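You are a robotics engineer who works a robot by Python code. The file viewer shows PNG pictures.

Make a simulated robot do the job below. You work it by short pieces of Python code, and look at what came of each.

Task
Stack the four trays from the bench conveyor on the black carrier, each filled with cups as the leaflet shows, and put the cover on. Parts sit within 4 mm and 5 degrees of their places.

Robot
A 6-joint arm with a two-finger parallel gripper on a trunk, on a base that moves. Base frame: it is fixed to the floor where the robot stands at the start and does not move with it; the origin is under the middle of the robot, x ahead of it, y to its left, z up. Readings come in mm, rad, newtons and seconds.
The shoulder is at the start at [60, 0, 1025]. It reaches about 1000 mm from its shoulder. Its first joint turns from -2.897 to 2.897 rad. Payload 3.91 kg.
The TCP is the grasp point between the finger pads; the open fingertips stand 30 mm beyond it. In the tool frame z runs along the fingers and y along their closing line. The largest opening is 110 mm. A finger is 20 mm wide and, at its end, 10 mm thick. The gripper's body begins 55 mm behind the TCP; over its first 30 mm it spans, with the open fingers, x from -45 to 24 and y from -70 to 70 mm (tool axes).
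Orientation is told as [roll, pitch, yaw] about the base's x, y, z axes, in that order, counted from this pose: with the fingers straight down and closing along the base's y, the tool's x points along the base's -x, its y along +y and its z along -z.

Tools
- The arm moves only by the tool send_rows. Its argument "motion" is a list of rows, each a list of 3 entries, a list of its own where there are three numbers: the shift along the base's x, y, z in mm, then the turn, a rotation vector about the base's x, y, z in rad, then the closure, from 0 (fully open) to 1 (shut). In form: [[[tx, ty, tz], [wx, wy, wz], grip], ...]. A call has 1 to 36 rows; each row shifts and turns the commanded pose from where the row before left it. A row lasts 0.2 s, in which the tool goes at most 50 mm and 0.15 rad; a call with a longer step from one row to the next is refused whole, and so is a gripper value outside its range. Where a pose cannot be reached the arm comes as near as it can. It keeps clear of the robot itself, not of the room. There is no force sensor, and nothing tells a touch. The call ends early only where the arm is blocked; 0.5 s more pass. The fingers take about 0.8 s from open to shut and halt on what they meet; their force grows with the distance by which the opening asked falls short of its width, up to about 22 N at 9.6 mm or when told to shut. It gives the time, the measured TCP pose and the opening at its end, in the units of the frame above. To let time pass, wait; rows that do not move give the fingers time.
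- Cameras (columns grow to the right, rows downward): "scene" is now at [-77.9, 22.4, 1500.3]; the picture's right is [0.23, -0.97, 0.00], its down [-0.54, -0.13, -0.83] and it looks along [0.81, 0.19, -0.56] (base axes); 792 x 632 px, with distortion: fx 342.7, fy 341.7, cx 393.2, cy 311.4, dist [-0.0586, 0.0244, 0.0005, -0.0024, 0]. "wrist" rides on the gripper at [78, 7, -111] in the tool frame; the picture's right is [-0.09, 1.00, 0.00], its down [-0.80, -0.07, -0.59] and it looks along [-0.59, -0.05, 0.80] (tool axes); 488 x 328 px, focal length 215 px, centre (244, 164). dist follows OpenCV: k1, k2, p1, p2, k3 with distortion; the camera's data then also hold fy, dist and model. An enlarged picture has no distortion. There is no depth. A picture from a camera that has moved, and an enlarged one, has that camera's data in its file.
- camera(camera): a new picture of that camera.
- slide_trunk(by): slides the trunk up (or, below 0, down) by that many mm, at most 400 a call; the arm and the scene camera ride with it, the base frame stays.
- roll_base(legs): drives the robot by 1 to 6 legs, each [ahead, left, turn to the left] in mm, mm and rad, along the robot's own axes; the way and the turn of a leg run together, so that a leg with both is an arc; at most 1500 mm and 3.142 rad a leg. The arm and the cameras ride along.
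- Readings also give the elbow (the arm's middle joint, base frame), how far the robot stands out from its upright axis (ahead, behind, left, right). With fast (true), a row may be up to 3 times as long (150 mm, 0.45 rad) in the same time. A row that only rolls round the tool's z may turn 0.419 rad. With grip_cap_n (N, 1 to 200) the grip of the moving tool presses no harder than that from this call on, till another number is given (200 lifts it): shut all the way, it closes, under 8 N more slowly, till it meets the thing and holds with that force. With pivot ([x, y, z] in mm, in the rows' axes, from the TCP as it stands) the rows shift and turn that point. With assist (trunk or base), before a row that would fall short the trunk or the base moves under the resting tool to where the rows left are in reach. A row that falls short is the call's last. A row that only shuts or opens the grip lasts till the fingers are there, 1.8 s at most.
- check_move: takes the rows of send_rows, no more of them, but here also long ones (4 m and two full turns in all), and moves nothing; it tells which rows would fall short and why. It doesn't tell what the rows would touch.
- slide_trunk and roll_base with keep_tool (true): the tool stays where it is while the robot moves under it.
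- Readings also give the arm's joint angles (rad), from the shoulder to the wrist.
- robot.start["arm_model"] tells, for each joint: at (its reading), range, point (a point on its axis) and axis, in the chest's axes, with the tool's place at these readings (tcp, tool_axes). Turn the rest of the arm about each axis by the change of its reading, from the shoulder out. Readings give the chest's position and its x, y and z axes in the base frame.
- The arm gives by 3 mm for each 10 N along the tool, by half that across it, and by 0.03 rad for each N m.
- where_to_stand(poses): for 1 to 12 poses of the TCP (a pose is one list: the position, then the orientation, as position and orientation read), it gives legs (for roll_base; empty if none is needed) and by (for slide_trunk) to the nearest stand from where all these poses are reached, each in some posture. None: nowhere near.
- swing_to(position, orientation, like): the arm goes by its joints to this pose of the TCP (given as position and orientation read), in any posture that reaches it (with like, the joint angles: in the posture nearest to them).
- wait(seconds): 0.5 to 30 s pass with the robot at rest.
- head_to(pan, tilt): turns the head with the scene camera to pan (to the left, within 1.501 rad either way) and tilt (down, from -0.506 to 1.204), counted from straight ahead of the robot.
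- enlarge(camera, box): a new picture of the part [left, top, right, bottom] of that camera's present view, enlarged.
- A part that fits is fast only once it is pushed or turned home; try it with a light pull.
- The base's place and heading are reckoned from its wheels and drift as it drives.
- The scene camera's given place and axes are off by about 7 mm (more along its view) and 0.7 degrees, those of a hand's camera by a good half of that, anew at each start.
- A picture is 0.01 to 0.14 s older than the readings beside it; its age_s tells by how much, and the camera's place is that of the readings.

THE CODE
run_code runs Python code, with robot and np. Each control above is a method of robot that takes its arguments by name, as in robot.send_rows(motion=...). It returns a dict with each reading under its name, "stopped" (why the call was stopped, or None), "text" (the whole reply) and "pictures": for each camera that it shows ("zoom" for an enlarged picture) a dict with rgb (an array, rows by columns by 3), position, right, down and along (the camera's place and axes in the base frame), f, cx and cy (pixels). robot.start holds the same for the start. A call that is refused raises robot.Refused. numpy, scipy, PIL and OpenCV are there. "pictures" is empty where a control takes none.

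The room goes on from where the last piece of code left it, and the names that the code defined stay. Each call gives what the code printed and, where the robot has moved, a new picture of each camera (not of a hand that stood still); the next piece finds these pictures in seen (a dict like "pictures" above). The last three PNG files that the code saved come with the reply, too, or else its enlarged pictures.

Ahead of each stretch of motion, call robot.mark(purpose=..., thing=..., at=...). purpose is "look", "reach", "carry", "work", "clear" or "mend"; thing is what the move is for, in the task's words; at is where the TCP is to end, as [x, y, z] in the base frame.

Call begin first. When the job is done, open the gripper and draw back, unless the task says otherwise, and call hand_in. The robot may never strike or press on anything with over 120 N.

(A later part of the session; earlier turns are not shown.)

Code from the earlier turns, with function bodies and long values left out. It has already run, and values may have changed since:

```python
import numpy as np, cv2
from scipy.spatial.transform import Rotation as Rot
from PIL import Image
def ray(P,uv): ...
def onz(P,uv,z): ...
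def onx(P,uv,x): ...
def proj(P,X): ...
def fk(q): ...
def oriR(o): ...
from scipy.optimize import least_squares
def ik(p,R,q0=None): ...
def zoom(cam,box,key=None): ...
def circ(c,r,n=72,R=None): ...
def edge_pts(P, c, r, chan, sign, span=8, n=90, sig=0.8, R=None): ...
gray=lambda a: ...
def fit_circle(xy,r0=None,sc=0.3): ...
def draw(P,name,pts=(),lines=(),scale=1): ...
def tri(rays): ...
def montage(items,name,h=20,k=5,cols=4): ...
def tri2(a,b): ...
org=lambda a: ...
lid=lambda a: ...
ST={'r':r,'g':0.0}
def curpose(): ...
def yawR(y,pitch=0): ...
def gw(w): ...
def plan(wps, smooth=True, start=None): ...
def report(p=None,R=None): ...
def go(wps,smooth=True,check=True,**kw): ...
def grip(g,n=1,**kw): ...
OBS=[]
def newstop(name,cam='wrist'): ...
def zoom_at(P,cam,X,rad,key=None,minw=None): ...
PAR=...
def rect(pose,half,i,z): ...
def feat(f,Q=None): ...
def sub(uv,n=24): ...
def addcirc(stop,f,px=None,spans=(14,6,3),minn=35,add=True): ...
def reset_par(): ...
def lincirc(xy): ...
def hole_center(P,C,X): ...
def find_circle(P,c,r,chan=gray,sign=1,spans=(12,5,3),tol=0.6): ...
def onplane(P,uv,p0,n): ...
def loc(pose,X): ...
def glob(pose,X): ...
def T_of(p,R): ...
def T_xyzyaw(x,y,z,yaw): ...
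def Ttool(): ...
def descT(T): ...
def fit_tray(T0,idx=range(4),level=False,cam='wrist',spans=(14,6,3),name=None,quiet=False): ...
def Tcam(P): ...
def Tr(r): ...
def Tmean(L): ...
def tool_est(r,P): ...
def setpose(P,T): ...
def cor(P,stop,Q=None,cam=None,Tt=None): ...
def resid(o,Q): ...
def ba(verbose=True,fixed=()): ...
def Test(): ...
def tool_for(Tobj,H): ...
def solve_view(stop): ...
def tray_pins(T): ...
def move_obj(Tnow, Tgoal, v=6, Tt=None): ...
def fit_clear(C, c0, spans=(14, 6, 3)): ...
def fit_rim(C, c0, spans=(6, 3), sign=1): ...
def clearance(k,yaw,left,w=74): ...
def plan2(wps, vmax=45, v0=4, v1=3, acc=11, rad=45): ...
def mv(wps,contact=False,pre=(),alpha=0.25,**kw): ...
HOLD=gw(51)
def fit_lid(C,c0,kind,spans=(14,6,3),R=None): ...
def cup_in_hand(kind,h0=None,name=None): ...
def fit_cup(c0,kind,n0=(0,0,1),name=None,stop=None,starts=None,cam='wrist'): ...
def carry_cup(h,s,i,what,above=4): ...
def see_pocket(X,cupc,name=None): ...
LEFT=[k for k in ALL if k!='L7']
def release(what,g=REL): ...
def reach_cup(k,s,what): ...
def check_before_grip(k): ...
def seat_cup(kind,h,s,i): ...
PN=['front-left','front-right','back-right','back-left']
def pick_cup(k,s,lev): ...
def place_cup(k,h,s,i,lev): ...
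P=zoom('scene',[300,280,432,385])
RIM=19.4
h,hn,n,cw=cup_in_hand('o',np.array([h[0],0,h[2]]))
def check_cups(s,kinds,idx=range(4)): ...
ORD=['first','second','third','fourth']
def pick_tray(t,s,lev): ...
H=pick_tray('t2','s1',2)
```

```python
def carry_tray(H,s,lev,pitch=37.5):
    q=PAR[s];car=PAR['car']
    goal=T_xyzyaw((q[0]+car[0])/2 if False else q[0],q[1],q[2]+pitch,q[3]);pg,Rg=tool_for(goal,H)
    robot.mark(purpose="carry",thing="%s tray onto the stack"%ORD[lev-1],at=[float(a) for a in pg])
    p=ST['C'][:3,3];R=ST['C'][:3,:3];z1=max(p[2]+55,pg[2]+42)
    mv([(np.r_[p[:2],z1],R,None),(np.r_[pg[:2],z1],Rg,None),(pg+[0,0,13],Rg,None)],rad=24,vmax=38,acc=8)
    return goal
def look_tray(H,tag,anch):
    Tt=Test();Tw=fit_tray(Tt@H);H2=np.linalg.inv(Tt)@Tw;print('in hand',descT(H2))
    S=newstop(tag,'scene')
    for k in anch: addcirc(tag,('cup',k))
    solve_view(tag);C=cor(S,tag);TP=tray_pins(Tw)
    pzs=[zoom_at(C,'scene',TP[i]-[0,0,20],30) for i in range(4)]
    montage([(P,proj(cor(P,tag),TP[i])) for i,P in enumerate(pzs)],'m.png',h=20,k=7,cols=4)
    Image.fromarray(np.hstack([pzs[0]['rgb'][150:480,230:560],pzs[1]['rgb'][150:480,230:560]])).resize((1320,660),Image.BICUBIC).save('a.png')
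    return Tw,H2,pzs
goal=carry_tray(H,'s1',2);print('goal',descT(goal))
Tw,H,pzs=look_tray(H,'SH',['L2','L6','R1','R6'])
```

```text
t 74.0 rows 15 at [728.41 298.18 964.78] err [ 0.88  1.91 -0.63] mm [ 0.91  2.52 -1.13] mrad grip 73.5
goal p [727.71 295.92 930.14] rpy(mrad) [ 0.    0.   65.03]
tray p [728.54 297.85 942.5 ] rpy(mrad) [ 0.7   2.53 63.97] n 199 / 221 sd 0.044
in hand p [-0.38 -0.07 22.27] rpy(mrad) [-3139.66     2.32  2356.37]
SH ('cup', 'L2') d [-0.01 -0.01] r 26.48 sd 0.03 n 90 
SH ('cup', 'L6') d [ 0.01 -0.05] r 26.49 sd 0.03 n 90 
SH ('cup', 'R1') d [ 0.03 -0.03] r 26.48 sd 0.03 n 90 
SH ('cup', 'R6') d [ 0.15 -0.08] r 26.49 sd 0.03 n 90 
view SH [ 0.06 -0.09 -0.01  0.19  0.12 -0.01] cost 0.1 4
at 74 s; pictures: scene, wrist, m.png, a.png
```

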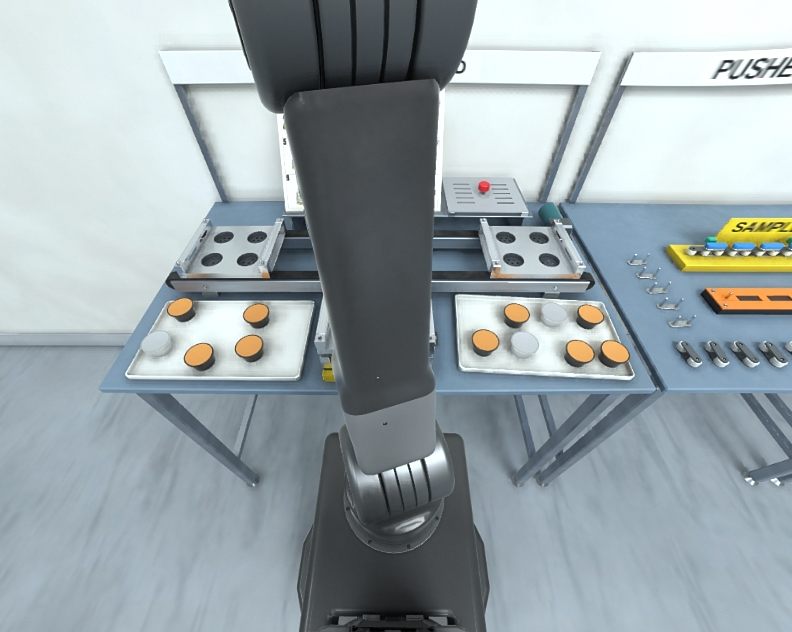

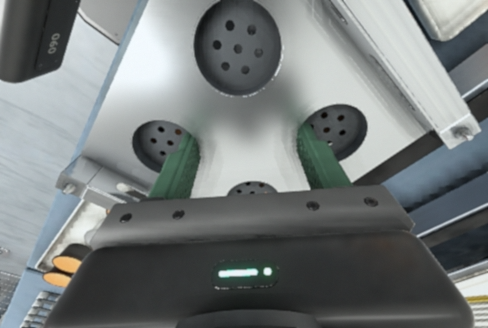

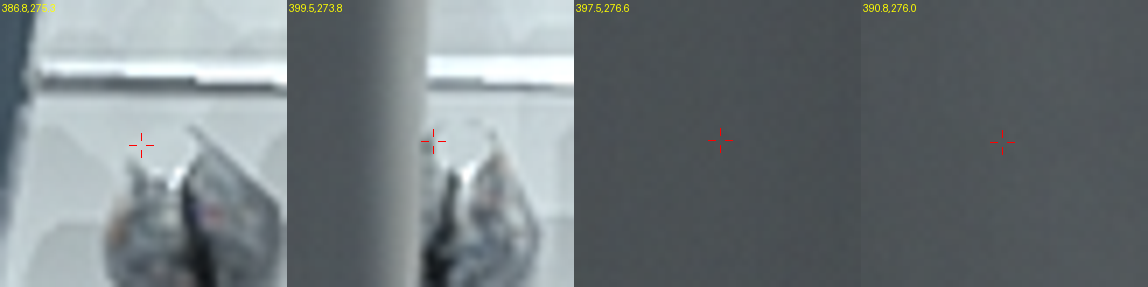

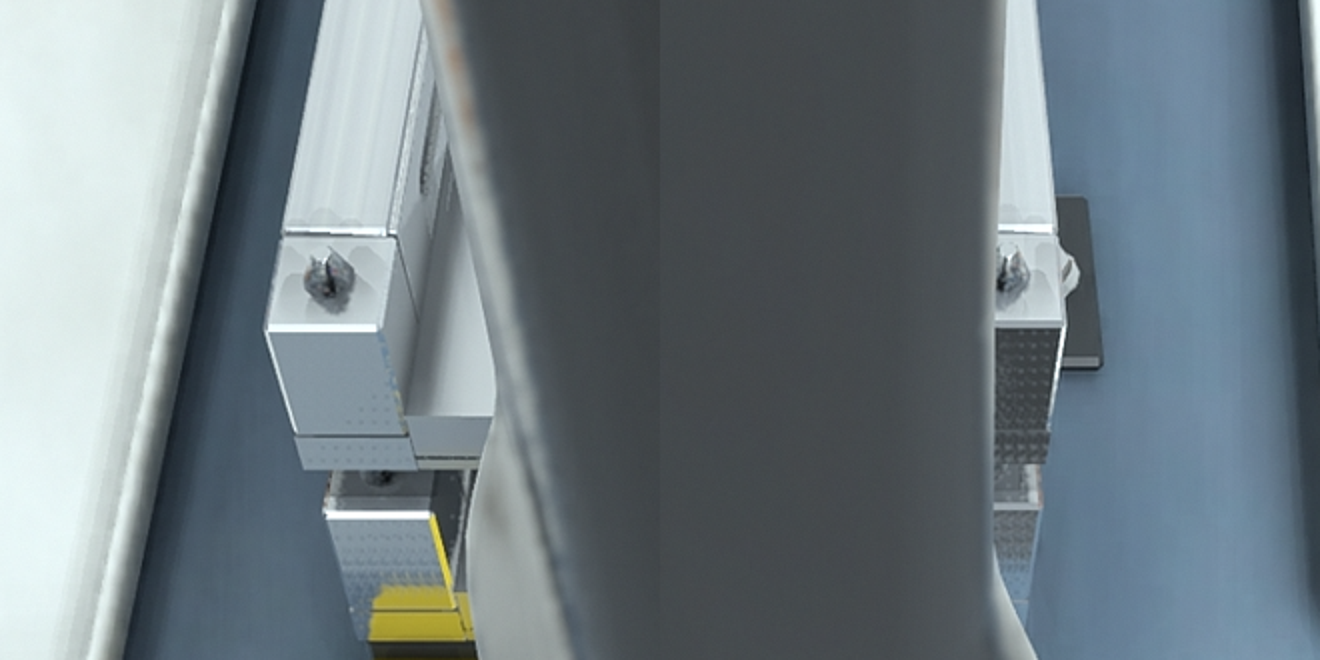

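```python
def lower_tray(Tn,goal,push):
    G=goal.copy();G[2,3]-=push;D=G@np.linalg.inv(Tn)
    p=ST['C'][:3,3];R=ST['C'][:3,:3];Te=Test()
    d=D[:3,:3]@Te[:3,3]+D[:3,3]-Te[:3,3];w=Rot.from_matrix(D[:3,:3]).as_rotvec()*0.7;R2=Rot.from_rotvec(w).as_matrix()@R
    print('shift',d,'turn',w*1e3)
    mv([(p+d*[1,1,0.25],R2,None),(p+d,R2,None)],contact=True,vmax=5,v0=2.5,v1=2.5)
Tn=Tw.copy();Tn[:3,3]+=[0.05,-1.2,0]
lower_tray(Tn,goal,1.8)
Tw,H,pzs=look_tray(H,'SI',['L2','L6','R1','R6'])
```

```text
shift [ -0.94  -0.71 -14.17] turn [-0.37 -1.8   0.75]
t 75.1 rows 4 at [726.64 295.12 953.2 ] err [-0.17 -0.92  2.12] mm [2.46 2.36 0.  ] mrad grip 73.5
tray p [726.82 294.81 930.95] rpy(mrad) [ 0.6   0.88 65.52] n 199 / 221 sd 0.043
in hand p [-0.39 -0.06 22.25] rpy(mrad) [-3141.07     2.56  2356.42]
SI ('cup', 'L2') d [-0.07 -0.08] r 26.48 sd 0.03 n 90 
SI ('cup', 'L6') d [-0.07 -0.13] r 26.49 sd 0.03 n 90 
SI ('cup', 'R1') d [-0.01 -0.04] r 26.48 sd 0.03 n 90 
SI ('cup', 'R6') d [ 0.1  -0.08] r 26.49 sd 0.03 n 90 
view SI [ 0.03 -0.08  0.05  0.24  0.08 -0.03] cost 0.1 4
at 75 s; pictures: scene, wrist, m.png, a.png
```

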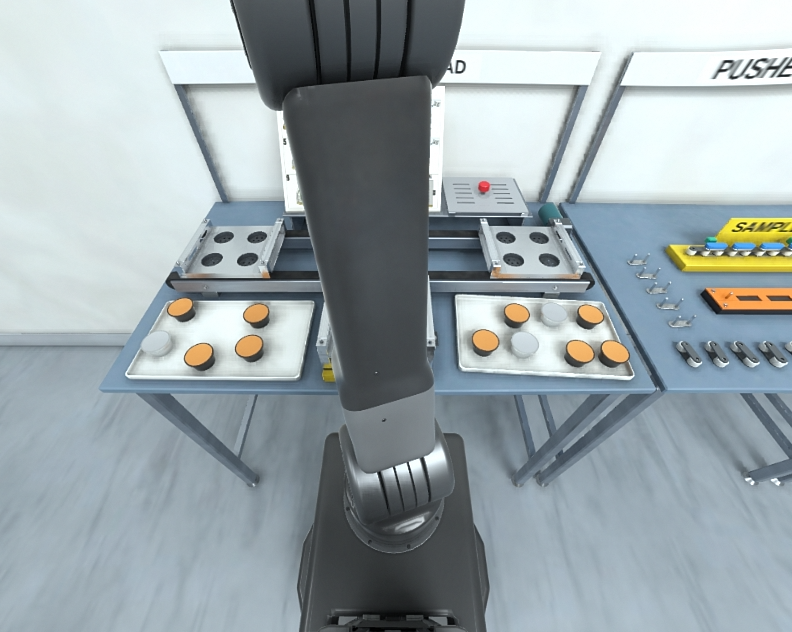

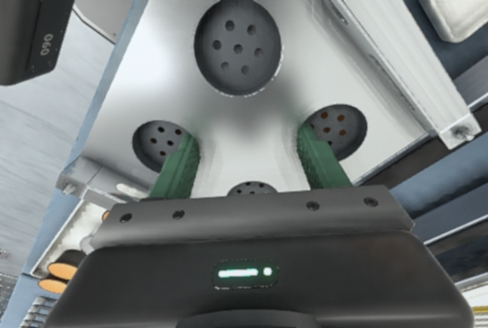

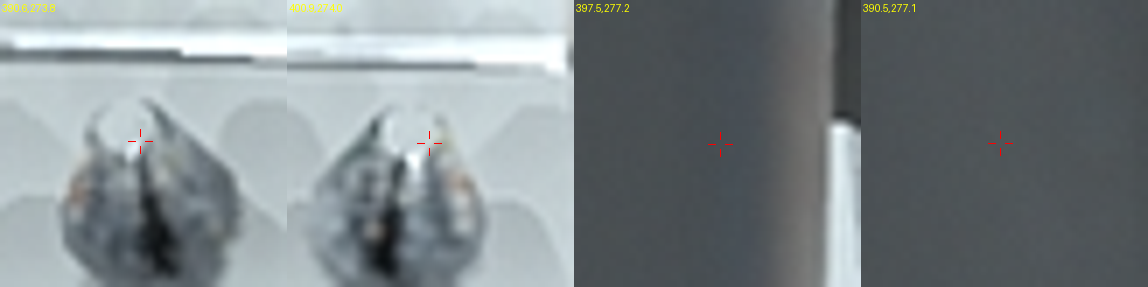

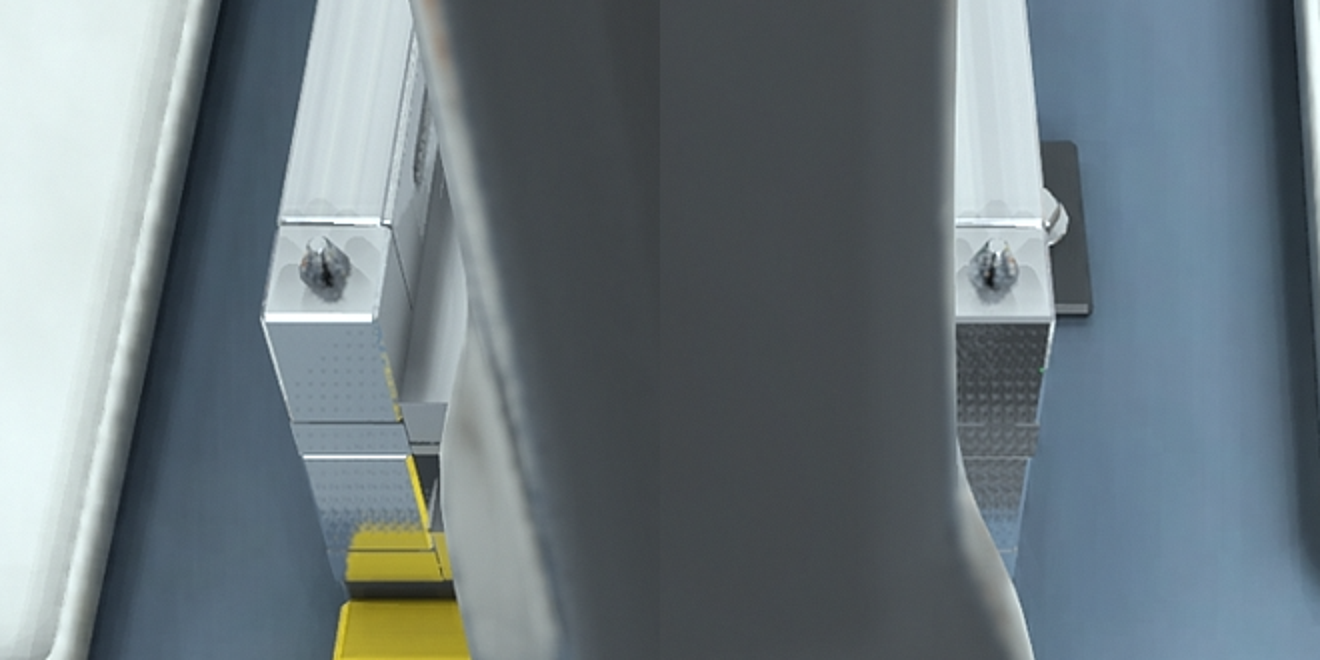

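```python
def measure_tray(s,tag,idx,anch):
    newstop(tag,'scene')
    for k in anch: addcirc(tag,('cup',k))
    for i in idx: addcirc(tag,('spocket',s,i),spans=(8,4,3),minn=70)
    solve_view(tag)
    O=[o for o in OBS if o[2][0]=='spocket' and o[2][1]==s];x0=PAR[s].copy()
    def f(x):
        Q=dict(PAR);Q[s]=x;return np.concatenate([resid(o,Q) for o in O]+[(x-x0)/[1.5,1.5,0.4,0.006]])
    PAR[s]=least_squares(f,x0).x;print(s,np.round(PAR[s],4).tolist(),len(O))
    P=zoom('scene',[306,262,456,382]);Image.fromarray(P['rgb']).save('a.png')
PAR['s2']=np.array([727.6,295.7,930.7,0.065])
release('second tray',gw(92))
h=pick_cup('R2','s2',2)
measure_tray('s2','SJ',[0,3],['L2','L6','L8'])
```

```text
t 75.9 pos [727.5 296.4 952.6] ori [0.001, 0.001, -0.719] grip 92.4
t 80.0 rows 15 at [713.6  -13.9  902.22] err [ 0.58 -0.26  0.49] mm [-0.45  4.37  2.94] mrad grip 74.5
R2 seen [712.12 -14.21 882.05] d [-0.89 -0.57 -0.68] in tool [ 0.74 -1.22 20.18] n 115
t 80.7 pos [713.2 -12.7 901.7] ori [0.001, 0.001, -0.816] grip 56.6
cup in hand [-0.14 -0.06 19.86] normal [-0.64  5.28 -1.  ] n 110 world [712.89 -12.87 882.82]
SJ ('cup', 'L2') d [-0.02  0.04] r 26.48 sd 0.04 n 90 
SJ ('cup', 'L6') d [-0.   -0.01] r 26.49 sd 0.03 n 90 
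SJ ('cup', 'L8') d [0.03 0.08] r 26.50 sd 0.04 n 90 
SJ ('spocket', 's2', 0) d [ 0.01 -0.27] r 25.35 sd 0.04 n 90 
SJ ('spocket', 's2', 3) d [ 0.01 -0.06] r 25.33 sd 0.05 n 90 
view SJ [ 0.1   0.3  -0.22 -0.17 -0.08 -0.1 ] cost 0.8 5
s2 [727.6891, 295.6688, 930.6984, 0.067] 2
at 81 s; pictures: scene, wrist, a.png
```

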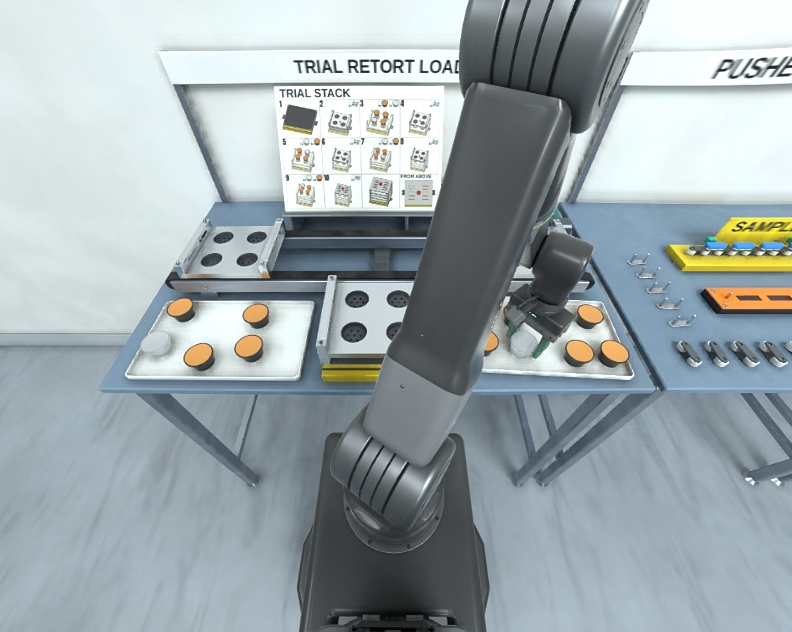

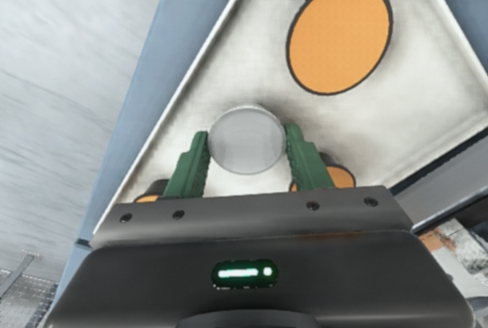

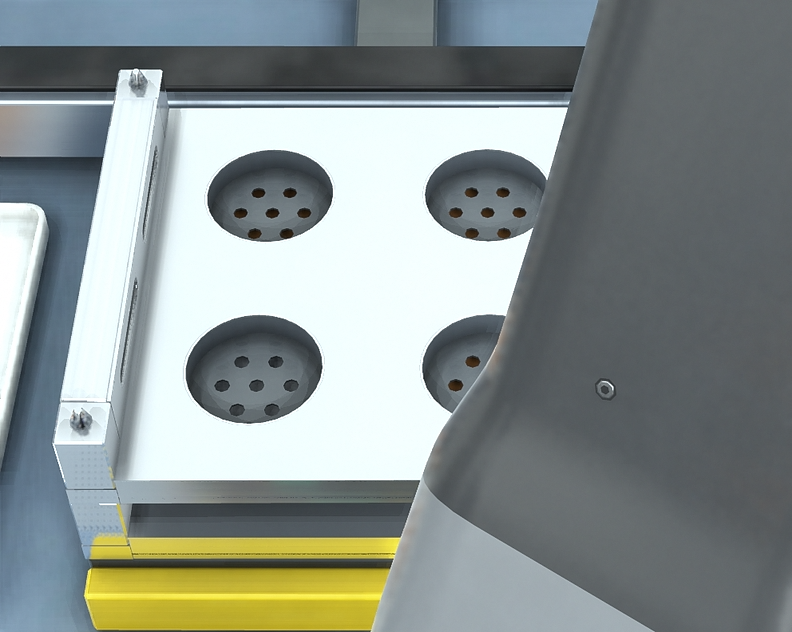

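```python
place_cup('R2',h,'s2',2,2)
h=pick_cup('R1','s2',2)
place_cup('R1',h,'s2',1,2)
```

```text
t 84.3 rows 14 at [775.42 256.27 983.21] err [0.94 1.41 0.65] mm [-0.23  0.74  3.78] mrad grip 56.6
cup in hand [-0.17 -0.06 19.83] normal [-1.32  5.57 -1.  ] n 110 world [775.48 256.1  963.38]
pocket [774.53 254.72 930.7 ] seen [773.73 254.67 930.7 ] 57 bottom [775.32 256.01 935.38]
t 85.2 rows 3 at [773.69 254.15 969.78] err [ 0.24 -0.21  0.83] mm [ 0.59 -0.67  2.35] mrad grip 57.1
cup in hand [-0.17 -0.1  19.72] normal [-2.5   2.72 -1.  ] n 110 world [773.75 253.97 950.06]
rim above plate 19.4, off centre [-0.78 -0.74]
t 85.9 pos [773.9 254.3 967.3] ori [0.001, 0.001, -0.816] grip 69.8
t 88.8 rows 13 at [713.65  68.77 902.57] err [ 0.37 -0.67  0.83] mm [1.06 0.08 4.41] mrad grip 74.2
R1 seen [712.62  68.74 882.9 ] d [-0.66 -0.69  0.16] in tool [ 0.67 -0.78 19.67] n 120
t 89.8 pos [713.8  68.2 902.3] ori [0.001, 0.003, -0.816] grip 57.3
cup in hand [ 1.42 -0.05 19.51] normal [ 2.23  2.88 -1.  ] n 120 world [713.15  69.38 882.85]
t 92.6 rows 12 at [688.68 247.39 982.43] err [ 0.94 -0.43  0.23] mm [0.56 0.35 3.01] mrad grip 57.3
cup in hand [ 1.42 -0.06 19.47] normal [ 2.68  2.49 -1.  ] n 120 world [687.66 248.4  962.97]
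pocket [686.74 248.83 930.7 ] seen [686.79 248.67 930.7 ] 58 bottom [687.65 248.31 934.97]
t 93.5 rows 3 at [687.28 248.19 970.02] err [-0.16  0.27  1.13] mm [0.27 0.58 3.09] mrad grip 57.3
cup in hand [ 1.4  -0.07 19.44] normal [ 1.45  1.04 -1.  ] n 120 world [686.25 249.17 950.58]
rim above plate 19.9, off centre [-0.49  0.35]
t 94.3 pos [687.1 248.9 967. ] ori [0.0, 0.0, -0.821] grip 69.7
at 94 s; pictures: scene, wrist, 444_zoom.png, 447_zoom.png, 454_zoom.png
```

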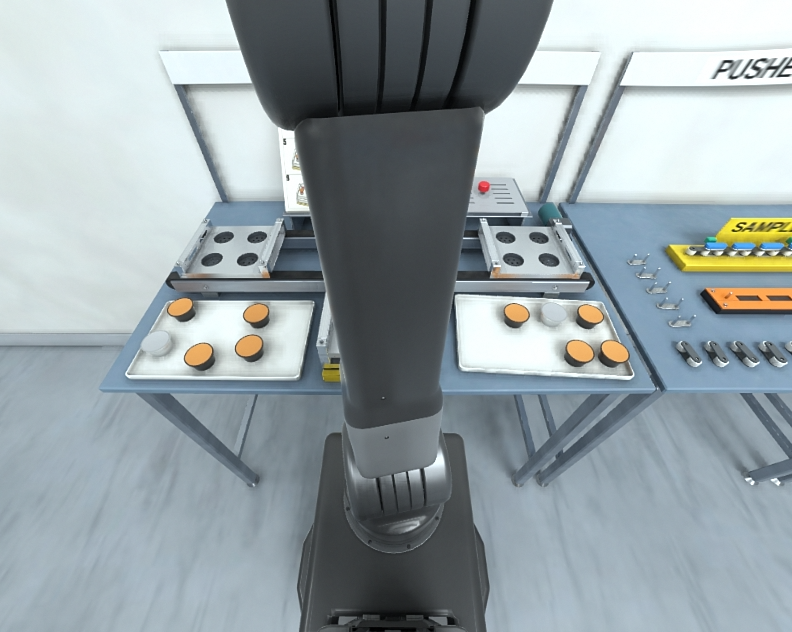

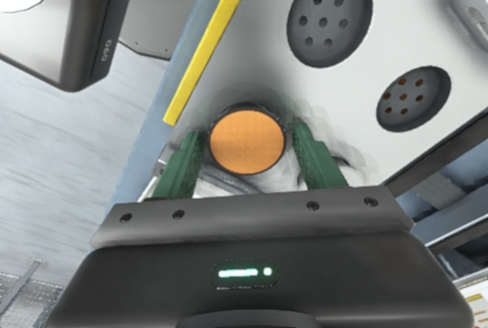

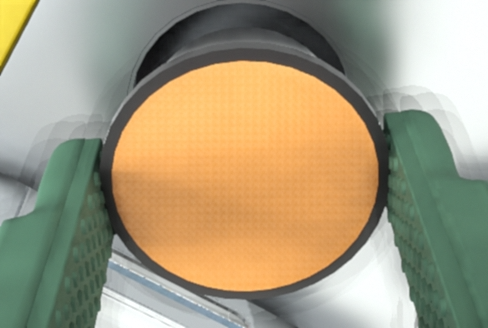

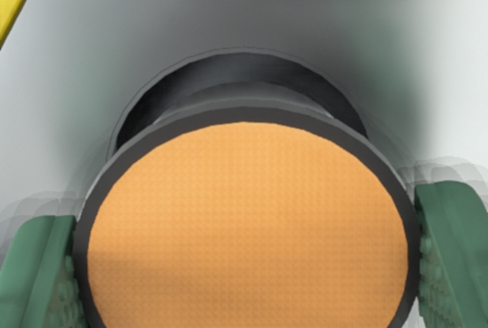

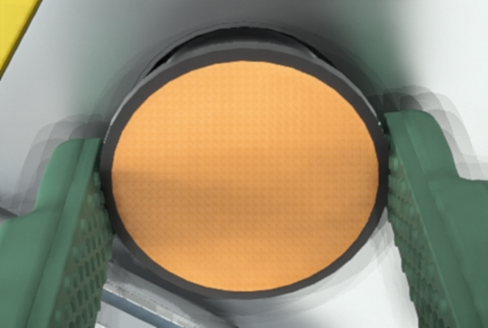

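```python
h=pick_cup('L2','s2',2)
P=zoom('scene',[306,262,456,382]);Image.fromarray(P['rgb']).save('a.png')
place_cup('L2',h,'s2',0,2)
h=pick_cup('L6','s2',2)
P=zoom('scene',[306,262,456,382]);Image.fromarray(P['rgb']).save('b.png')
place_cup('L6',h,'s2',3,2)
check_cups('s2','ooco',[0,3])
```

```text
t 98.4 rows 15 at [666.22 557.49 899.32] err [-0.51 -1.64 -2.42] mm [ 1.77 -0.47 -1.61] mrad grip 73.9
L2 seen [666.06 559.12 882.39] d [-0.67 -0.01 -0.34] in tool [ 1.29  0.96 16.93] n 120
t 99.1 pos [666.  557.9 900.3] ori [0.003, 0.0, -0.821] grip 56.7
cup in hand [ 1.12 -0.06 17.58] normal [ 0.31  0.1  -1.  ] n 120 world [665.24 558.42 882.32]
t 102.1 rows 13 at [683.74 335.82 982.08] err [ 2.08 -0.02  1.8 ] mm [ 1.52 -1.45 -1.43] mrad grip 56.7
cup in hand [ 1.09 -0.06 17.6 ] normal [ 1.01  0.83 -1.  ] n 120 world [682.98 336.6  964.48]
pocket [680.85 336.62 930.7 ] seen [680.93 337.17 930.7 ] 65 bottom [683.02 336.61 936.48]
t 103.1 rows 3 at [680.07 335.89 967.74] err [-0.75 -0.5   1.89] mm [ 1.04 -0.17 -1.39] mrad grip 56.2
cup in hand [ 1.11 -0.07 17.48] normal [ 1.34  1.98 -1.  ] n 120 world [679.28 336.68 950.26]
rim above plate 19.6, off centre [-1.58  0.06]
t 103.9 pos [681.2 335.3 965.9] ori [0.001, 0.0, -0.821] grip 70.4
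t 107.0 rows 13 at [754.68 573.87 902.51] err [-0.7   0.26  0.78] mm [ 0.98 -0.32 -1.24] mrad grip 74.3
L6 seen [755.12 574.77 883.12] d [-0.26  1.16  0.38] in tool [ 0.35  0.92 19.39] n 120
t 107.7 pos [755.4 573.8 902. ] ori [0.001, -0.002, -0.821] grip 57.2
cup in hand [ 0.88 -0.06 18.78] normal [ 0.07 -2.54 -1.  ] n 120 world [754.77 573.73 882.94]
t 110.7 rows 13 at [768.88 342.41 982.29] err [-0.4  0.5  0.8] mm [-1.69 -1.31 -0.66] mrad grip 57.2
cup in hand [ 0.87 -0.06 18.77] normal [ 0.03 -2.32 -1.  ] n 120 world [768.27 342.97 963.51]
pocket [768.64 342.51 930.7 ] seen [767.8  342.21 930.7 ] 53 bottom [768.35 342.96 935.51]
t 111.6 rows 3 at [769.01 340.93 969.63] err [ 0.52 -0.52  1.85] mm [-1.32  1.92 -2.27] mrad grip 57.2
cup in hand [ 0.87 -0.07 18.74] normal [ 0.69 -0.33 -1.  ] n 120 world [768.34 341.48 950.89]
rim above plate 20.2, off centre [-0.29 -1.03]
t 112.6 pos [768.7 341.7 967.6] ori [-0.003, 0.001, -0.823] grip 69.9
front-left off [-0.71 -0.5  19.43] tilt(deg) 0.2 n 115
back-left off [-0.82 -1.19 19.43] tilt(deg) 0.1 n 120
at 113 s; pictures: scene, wrist, a.png, b.png
```

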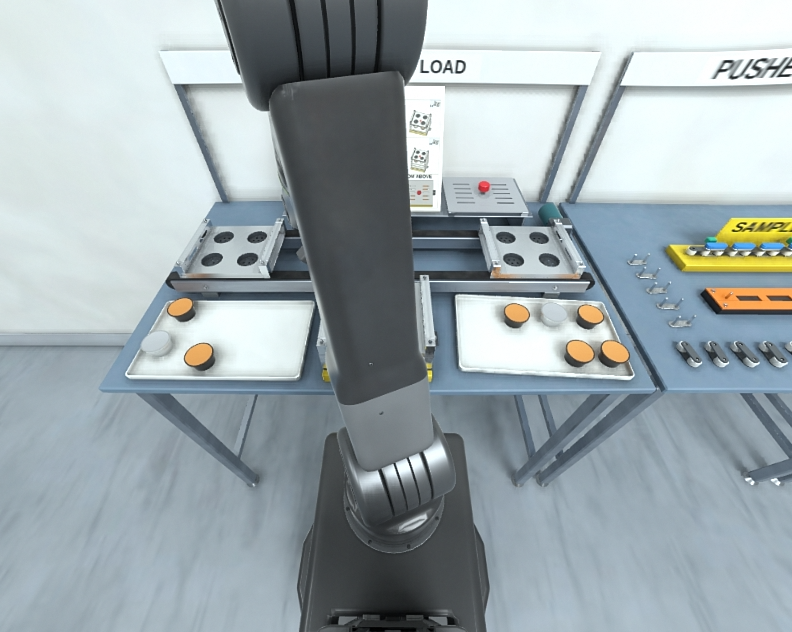

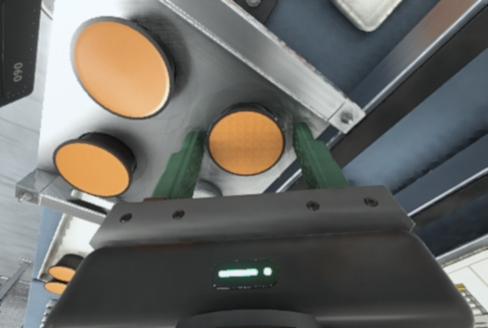

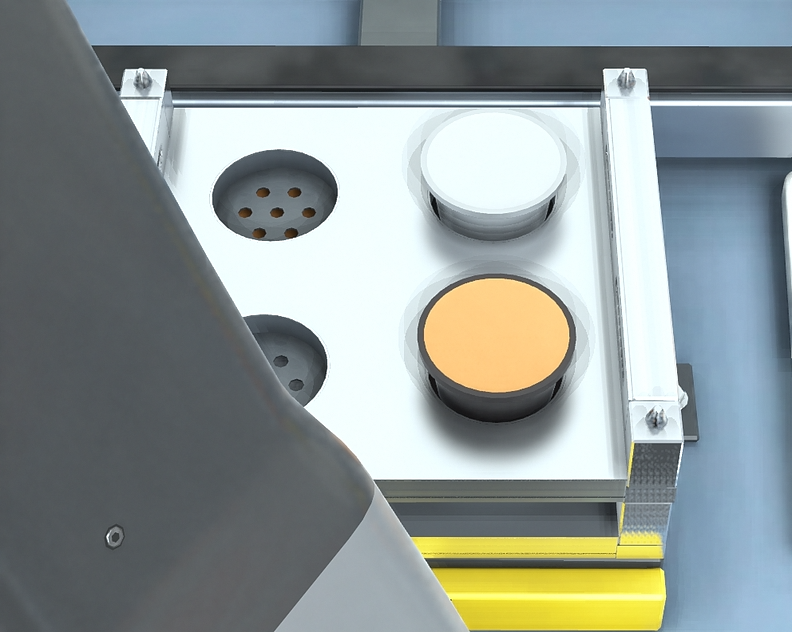

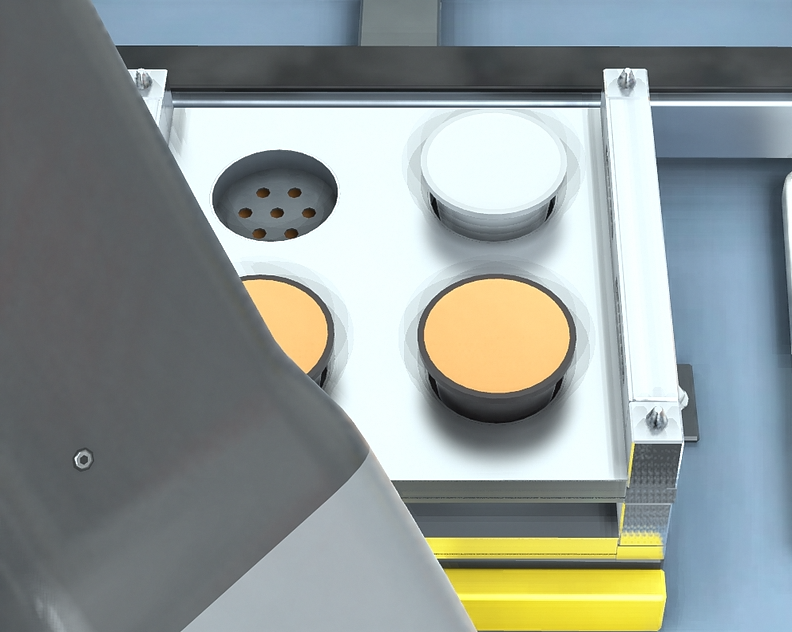

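```python
H=pick_tray('t1','s2',3)
P=zoom('scene',[306,262,456,382]);Image.fromarray(P['rgb']).save('b.png')
goal=carry_tray(H,'s2',3,38.0);print('goal',descT(goal))
Tw,H,pzs=look_tray(H,'SK',['L3','L8','R3','R6'])
```

```text
t 116.6 rows 16 at [930.37 675.17 944.16] err [-0.43  0.24 -0.95] mm [-5.33 -3.48  2.97] mrad grip 95.8
tray p [930.51 675.04 922.48] rpy(mrad) [-0.19  1.45 62.14] n 228 / 256 sd 0.048
before grip p [-0.05  0.03 21.68] rpy(mrad) [-3136.25    -4.6   2360.41]
t 117.8 pos [930.7 675.2 943.8] ori [0.003, -0.001, -0.72] grip 73.7
tray p [930.55 674.8  922.9 ] rpy(mrad) [ 0.05  1.09 64.26] n 205 / 231 sd 0.053
in hand p [-0.43 -0.04 21.74] rpy(mrad) [3141.17   -3.09 2356.6 ]
t 122.4 rows 20 at [ 727.82  295.47 1004.28] err [ 0.5  -0.49  0.84] mm [ 0.57  0.61 -2.61] mrad grip 73.7
goal p [727.69 295.67 968.7 ] rpy(mrad) [ 0.    0.   66.99]
tray p [728.18 295.18 982.54] rpy(mrad) [ 0.44  0.83 64.45] n 198 / 221 sd 0.046
in hand p [-0.44 -0.04 21.74] rpy(mrad) [3141.01   -3.35 2356.53]
SK ('cup', 'L3') d [-0.24  0.14] r 26.48 sd 0.03 n 90 
SK ('cup', 'L8') d [0.11 0.11] r 26.50 sd 0.04 n 90 
SK ('cup', 'R3') d [ 0.17 -0.06] r 26.50 sd 0.03 n 90 
SK ('cup', 'R6') d [ 0.25 -0.04] r 26.49 sd 0.03 n 90 
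view SK [ 0.27 -0.05  0.01  0.12  0.4  -0.17] cost 1.3 4
at 122 s; pictures: scene, wrist, b.png, m.png, a.png
```

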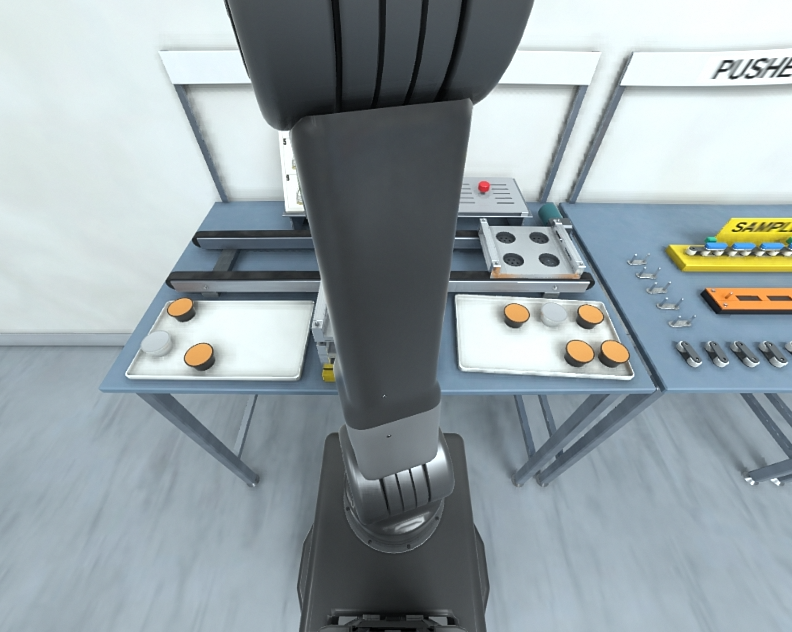

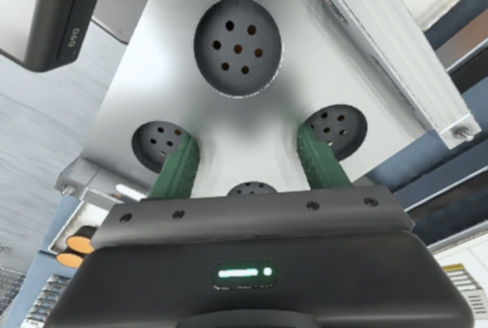

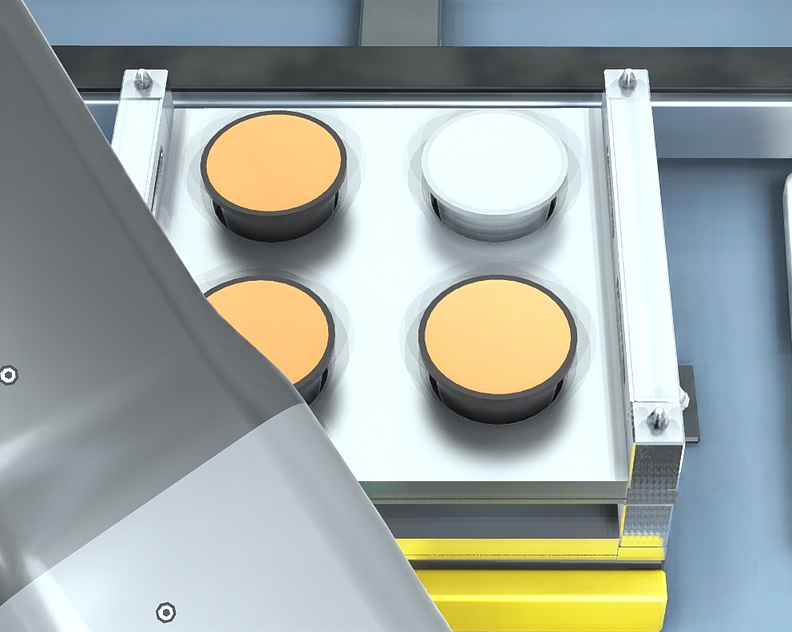

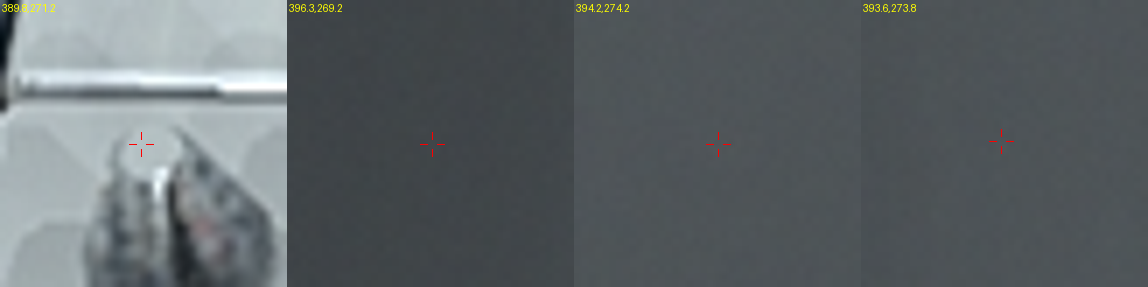

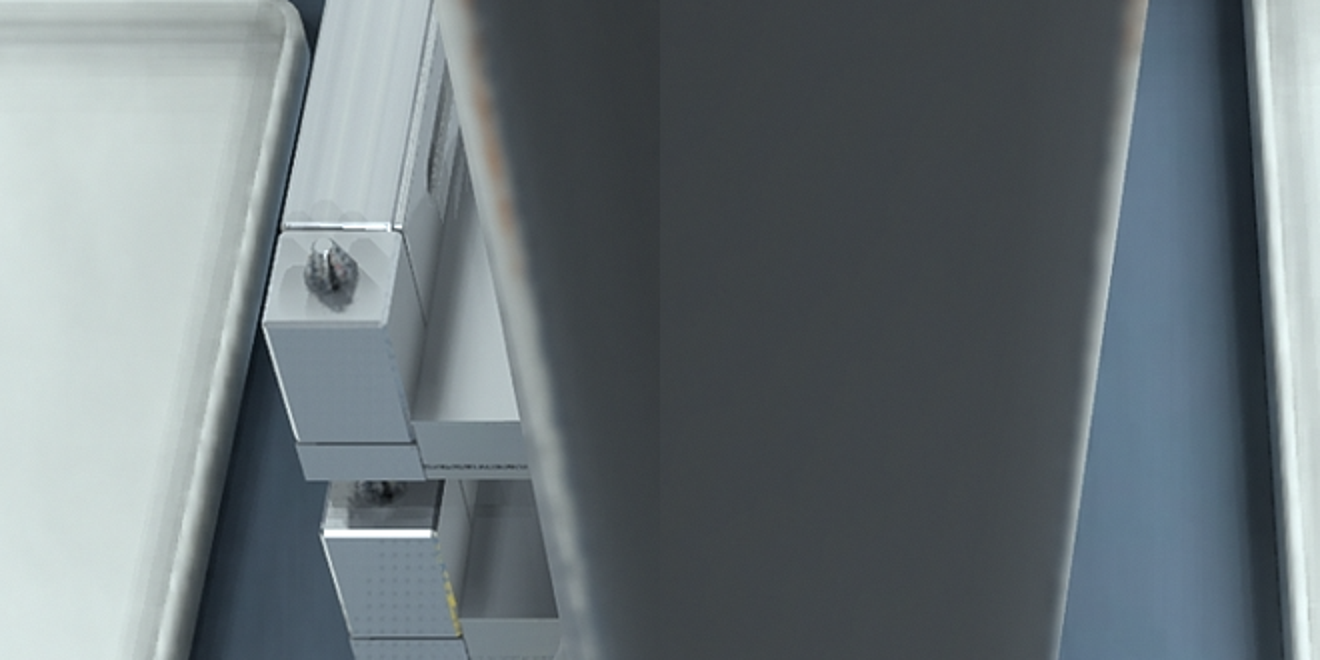

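```python
Tn=Tw.copy();Tn[:3,3]+=[-0.3,-0.3,0]
lower_tray(Tn,goal,1.3)
Tw,H,pzs=look_tray(H,'SL',['L8','R3','R6'])
```

```text
shift [ -0.21   0.8  -15.14] turn [-0.27 -0.6   1.78]
t 123.4 rows 4 at [726.93 295.84 990.58] err [-0.3  -0.8   2.08] mm [-0.34  1.25 -3.14] mrad grip 73.7
tray p [727.28 295.52 968.87] rpy(mrad) [-0.54  0.78 65.  ] n 197 / 221 sd 0.044
in hand p [-0.44 -0.05 21.71] rpy(mrad) [3141.05   -3.04 2356.57]
SL ('cup', 'L8') d [0.11 0.03] r 26.51 sd 0.03 n 90 
SL ('cup', 'R3') d [ 0.16 -0.19] r 26.51 sd 0.03 n 90 
SL ('cup', 'R6') d [ 0.25 -0.15] r 26.50 sd 0.03 n 90 
view SL [ 0.08  0.02 -0.09  0.11  0.18 -0.03] cost 0.0 3
at 123 s; pictures: scene, wrist, m.png, a.png
```

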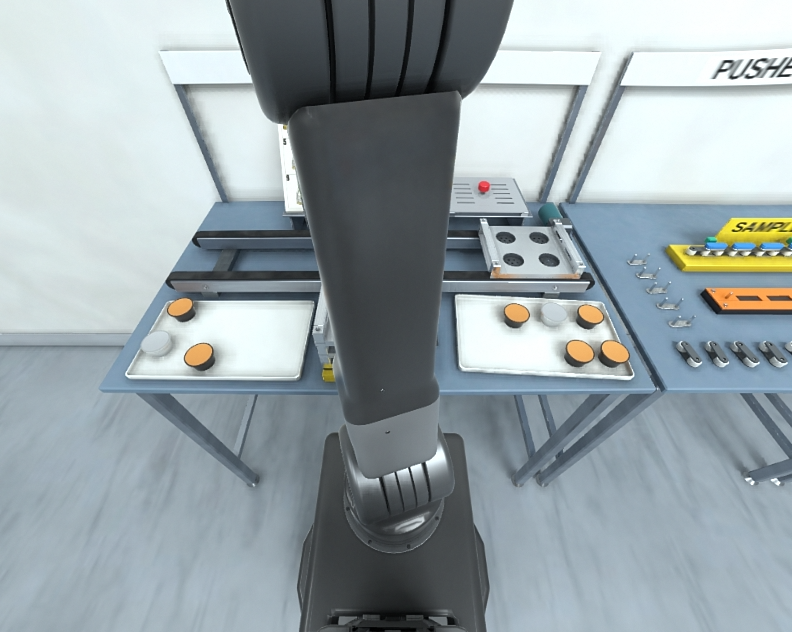

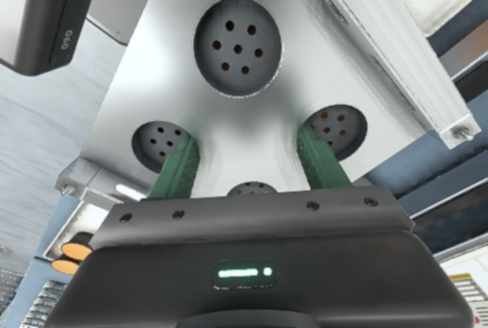

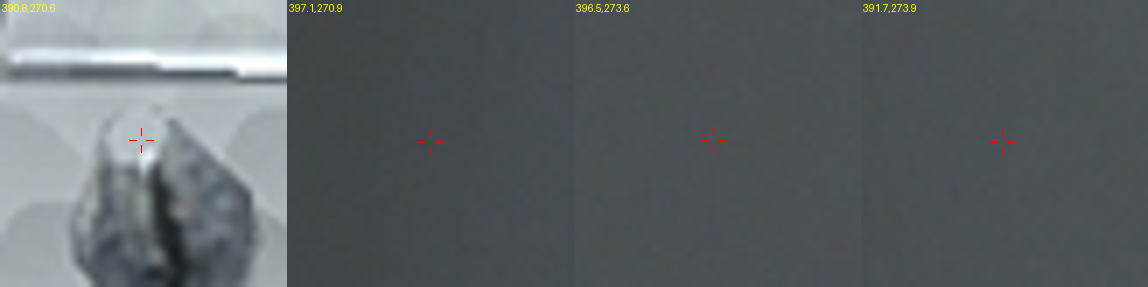

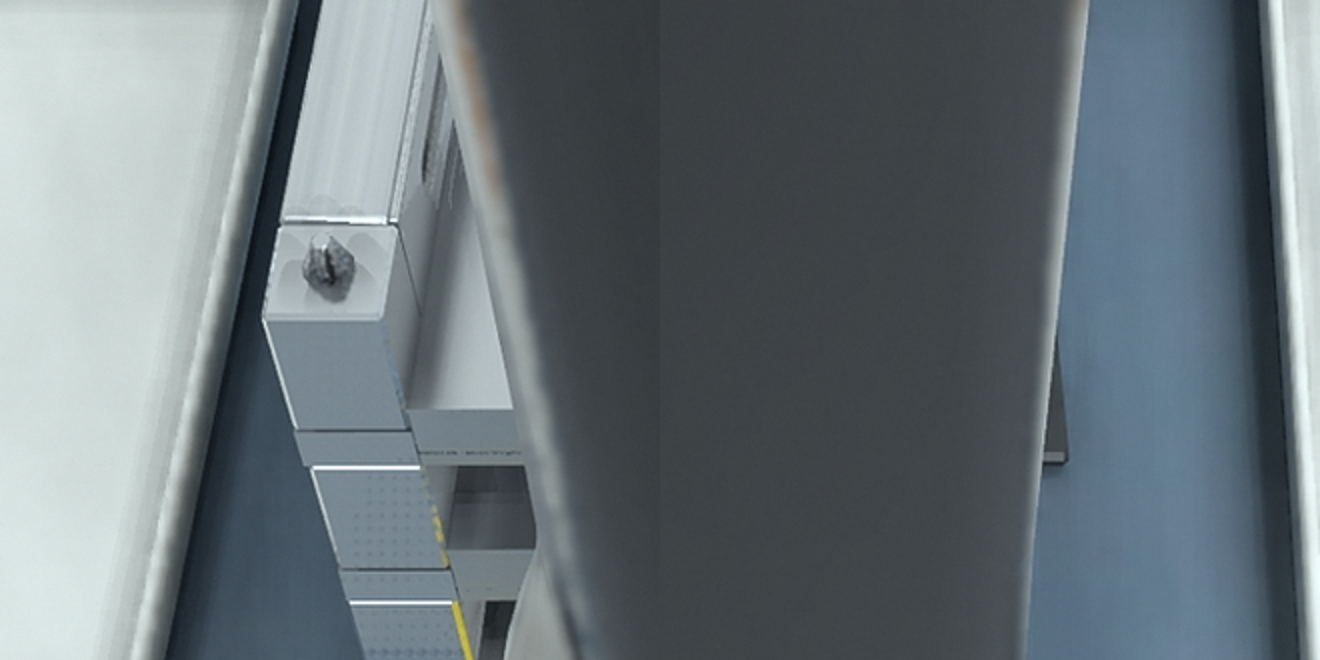

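```python
PAR['s3']=np.array([727.5,295.7,968.8,0.066])
release('third tray',gw(92))
h=pick_cup('L3','s3',3)
measure_tray('s3','SM',[1,2,3],['R3','R6','R8'])
assert np.abs(PAR['s3'][:2]-PAR['car'][:2]).max()<2
place_cup('L3',h,'s3',0,3)
h=pick_cup('L8','s3',3)
place_cup('L8',h,'s3',3,3)
check_cups('s3','ocoo',[0,3])
```

```text
t 124.2 pos [727.2 296.3 989.6] ori [0.001, 0.0, -0.721] grip 92.3
t 127.9 rows 17 at [638.53 656.15 899.92] err [-0.11  0.09 -1.81] mm [ 3.58 -2.93  3.48] mrad grip 74.4
L3 seen [638.46 656.42 882.56] d [-0.17  0.36 -0.18] in tool [ 0.23  0.06 17.37] n 120
t 128.7 pos [638.9 656.1 901. ] ori [0.005, -0.003, -0.822] grip 56.7
cup in hand [ 0.54 -0.04 18.1 ] normal [ 0.36  6.26 -1.  ] n 120 world [638.09 656.65 883.03]
SM ('cup', 'R3') d [ 0.12 -0.08] r 26.50 sd 0.03 n 90 
SM ('cup', 'R6') d [ 0.2  -0.04] r 26.49 sd 0.03 n 90 
SM ('cup', 'R8') d [ 0.18 -0.07] r 26.51 sd 0.03 n 90 
SM ('spocket', 's3', 1) d [-0.35 -0.06] r 25.36 sd 0.04 n 90 
SM ('spocket', 's3', 2) d [-0.33  0.04] r 25.32 sd 0.05 n 90 
SM ('spocket', 's3', 3) d [-0.36 -0.02] r 25.32 sd 0.04 n 90 
view SM [ 0.33  0.06  0.26  0.48  0.33 -0.65] cost 1.1 6
s3 [727.4364, 295.7017, 968.8416, 0.0656] 3
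t 132.1 rows 15 at [ 679.23  335.86 1020.73] err [-1.82 -0.49  1.79] mm [-2.22  3.61 -2.23] mrad grip 56.7
cup in hand [ 0.51 -0.05 18.1 ] normal [ 0.1   6.66 -1.  ] n 120 world [ 678.78  336.17 1002.63]
pocket [680.65 336.72 968.84] seen [679.4  336.41 968.84] 58 bottom [678.55 335.98 974.64]
t 132.9 rows 3 at [ 681.4   336.1  1006.49] err [ 0.59 -0.4   2.  ] mm [-0.89  1.79 -2.75] mrad grip 56.8
cup in hand [ 0.53 -0.07 18.04] normal [ 0.59  4.82 -1.  ] n 120 world [680.95 336.41 988.45]
rim above plate 19.6, off centre [ 0.29 -0.3 ]
t 134.4 pos [ 680.6  337.1 1005. ] ori [-0.001, 0.0, -0.824] grip 69.9
t 138.7 rows 17 at [763.26 757.51 900.87] err [ 0.98  0.75 -0.87] mm [-0.16 -0.19 -3.07] mrad grip 73.7
L8 seen [762.41 756.31 882.5 ] d [ 0.13 -0.45 -0.23] in tool [-0.29 -1.44 18.37] n 120
t 139.7 pos [762.7 757.9 900.4] ori [-0.001, 0.0, -0.822] grip 56.1
cup in hand [ 0.19 -0.05 18.49] normal [ 0.62  0.68 -1.  ] n 120 world [762.63 758.24 882.16]
t 144.1 rows 17 at [ 768.77  343.03 1020.23] err [0.15 0.65 0.9 ] mm [-0.55  0.01 -2.66] mrad grip 56.1
cup in hand [ 0.19 -0.06 18.48] normal [ 0.65  0.54 -1.  ] n 120 world [ 768.6   343.12 1001.75]
pocket [768.45 342.49 968.84] seen [767.97 343.04 968.84] 59 bottom [768.6  343.08 973.75]
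t 145.0 rows 3 at [ 769.07  343.16 1007.  ] err [0.99 0.43 1.45] mm [ 0.46 -2.04 -2.19] mrad grip 56.1
cup in hand [ 0.19 -0.06 18.45] normal [ 0.21  0.32 -1.  ] n 120 world [768.93 343.27 988.55]
rim above plate 19.7, off centre [0.48 0.78]
t 145.8 pos [ 767.8  342.6 1005.3] ori [0.001, 0.0, -0.822] grip 70.1
front-left off [-0.8  -0.34 19.62] tilt(deg) 0.3 n 118
back-left off [-0.62  1.15 19.89] tilt(deg) 0.1 n 120
at 146 s; pictures: scene, wrist, a.png
```

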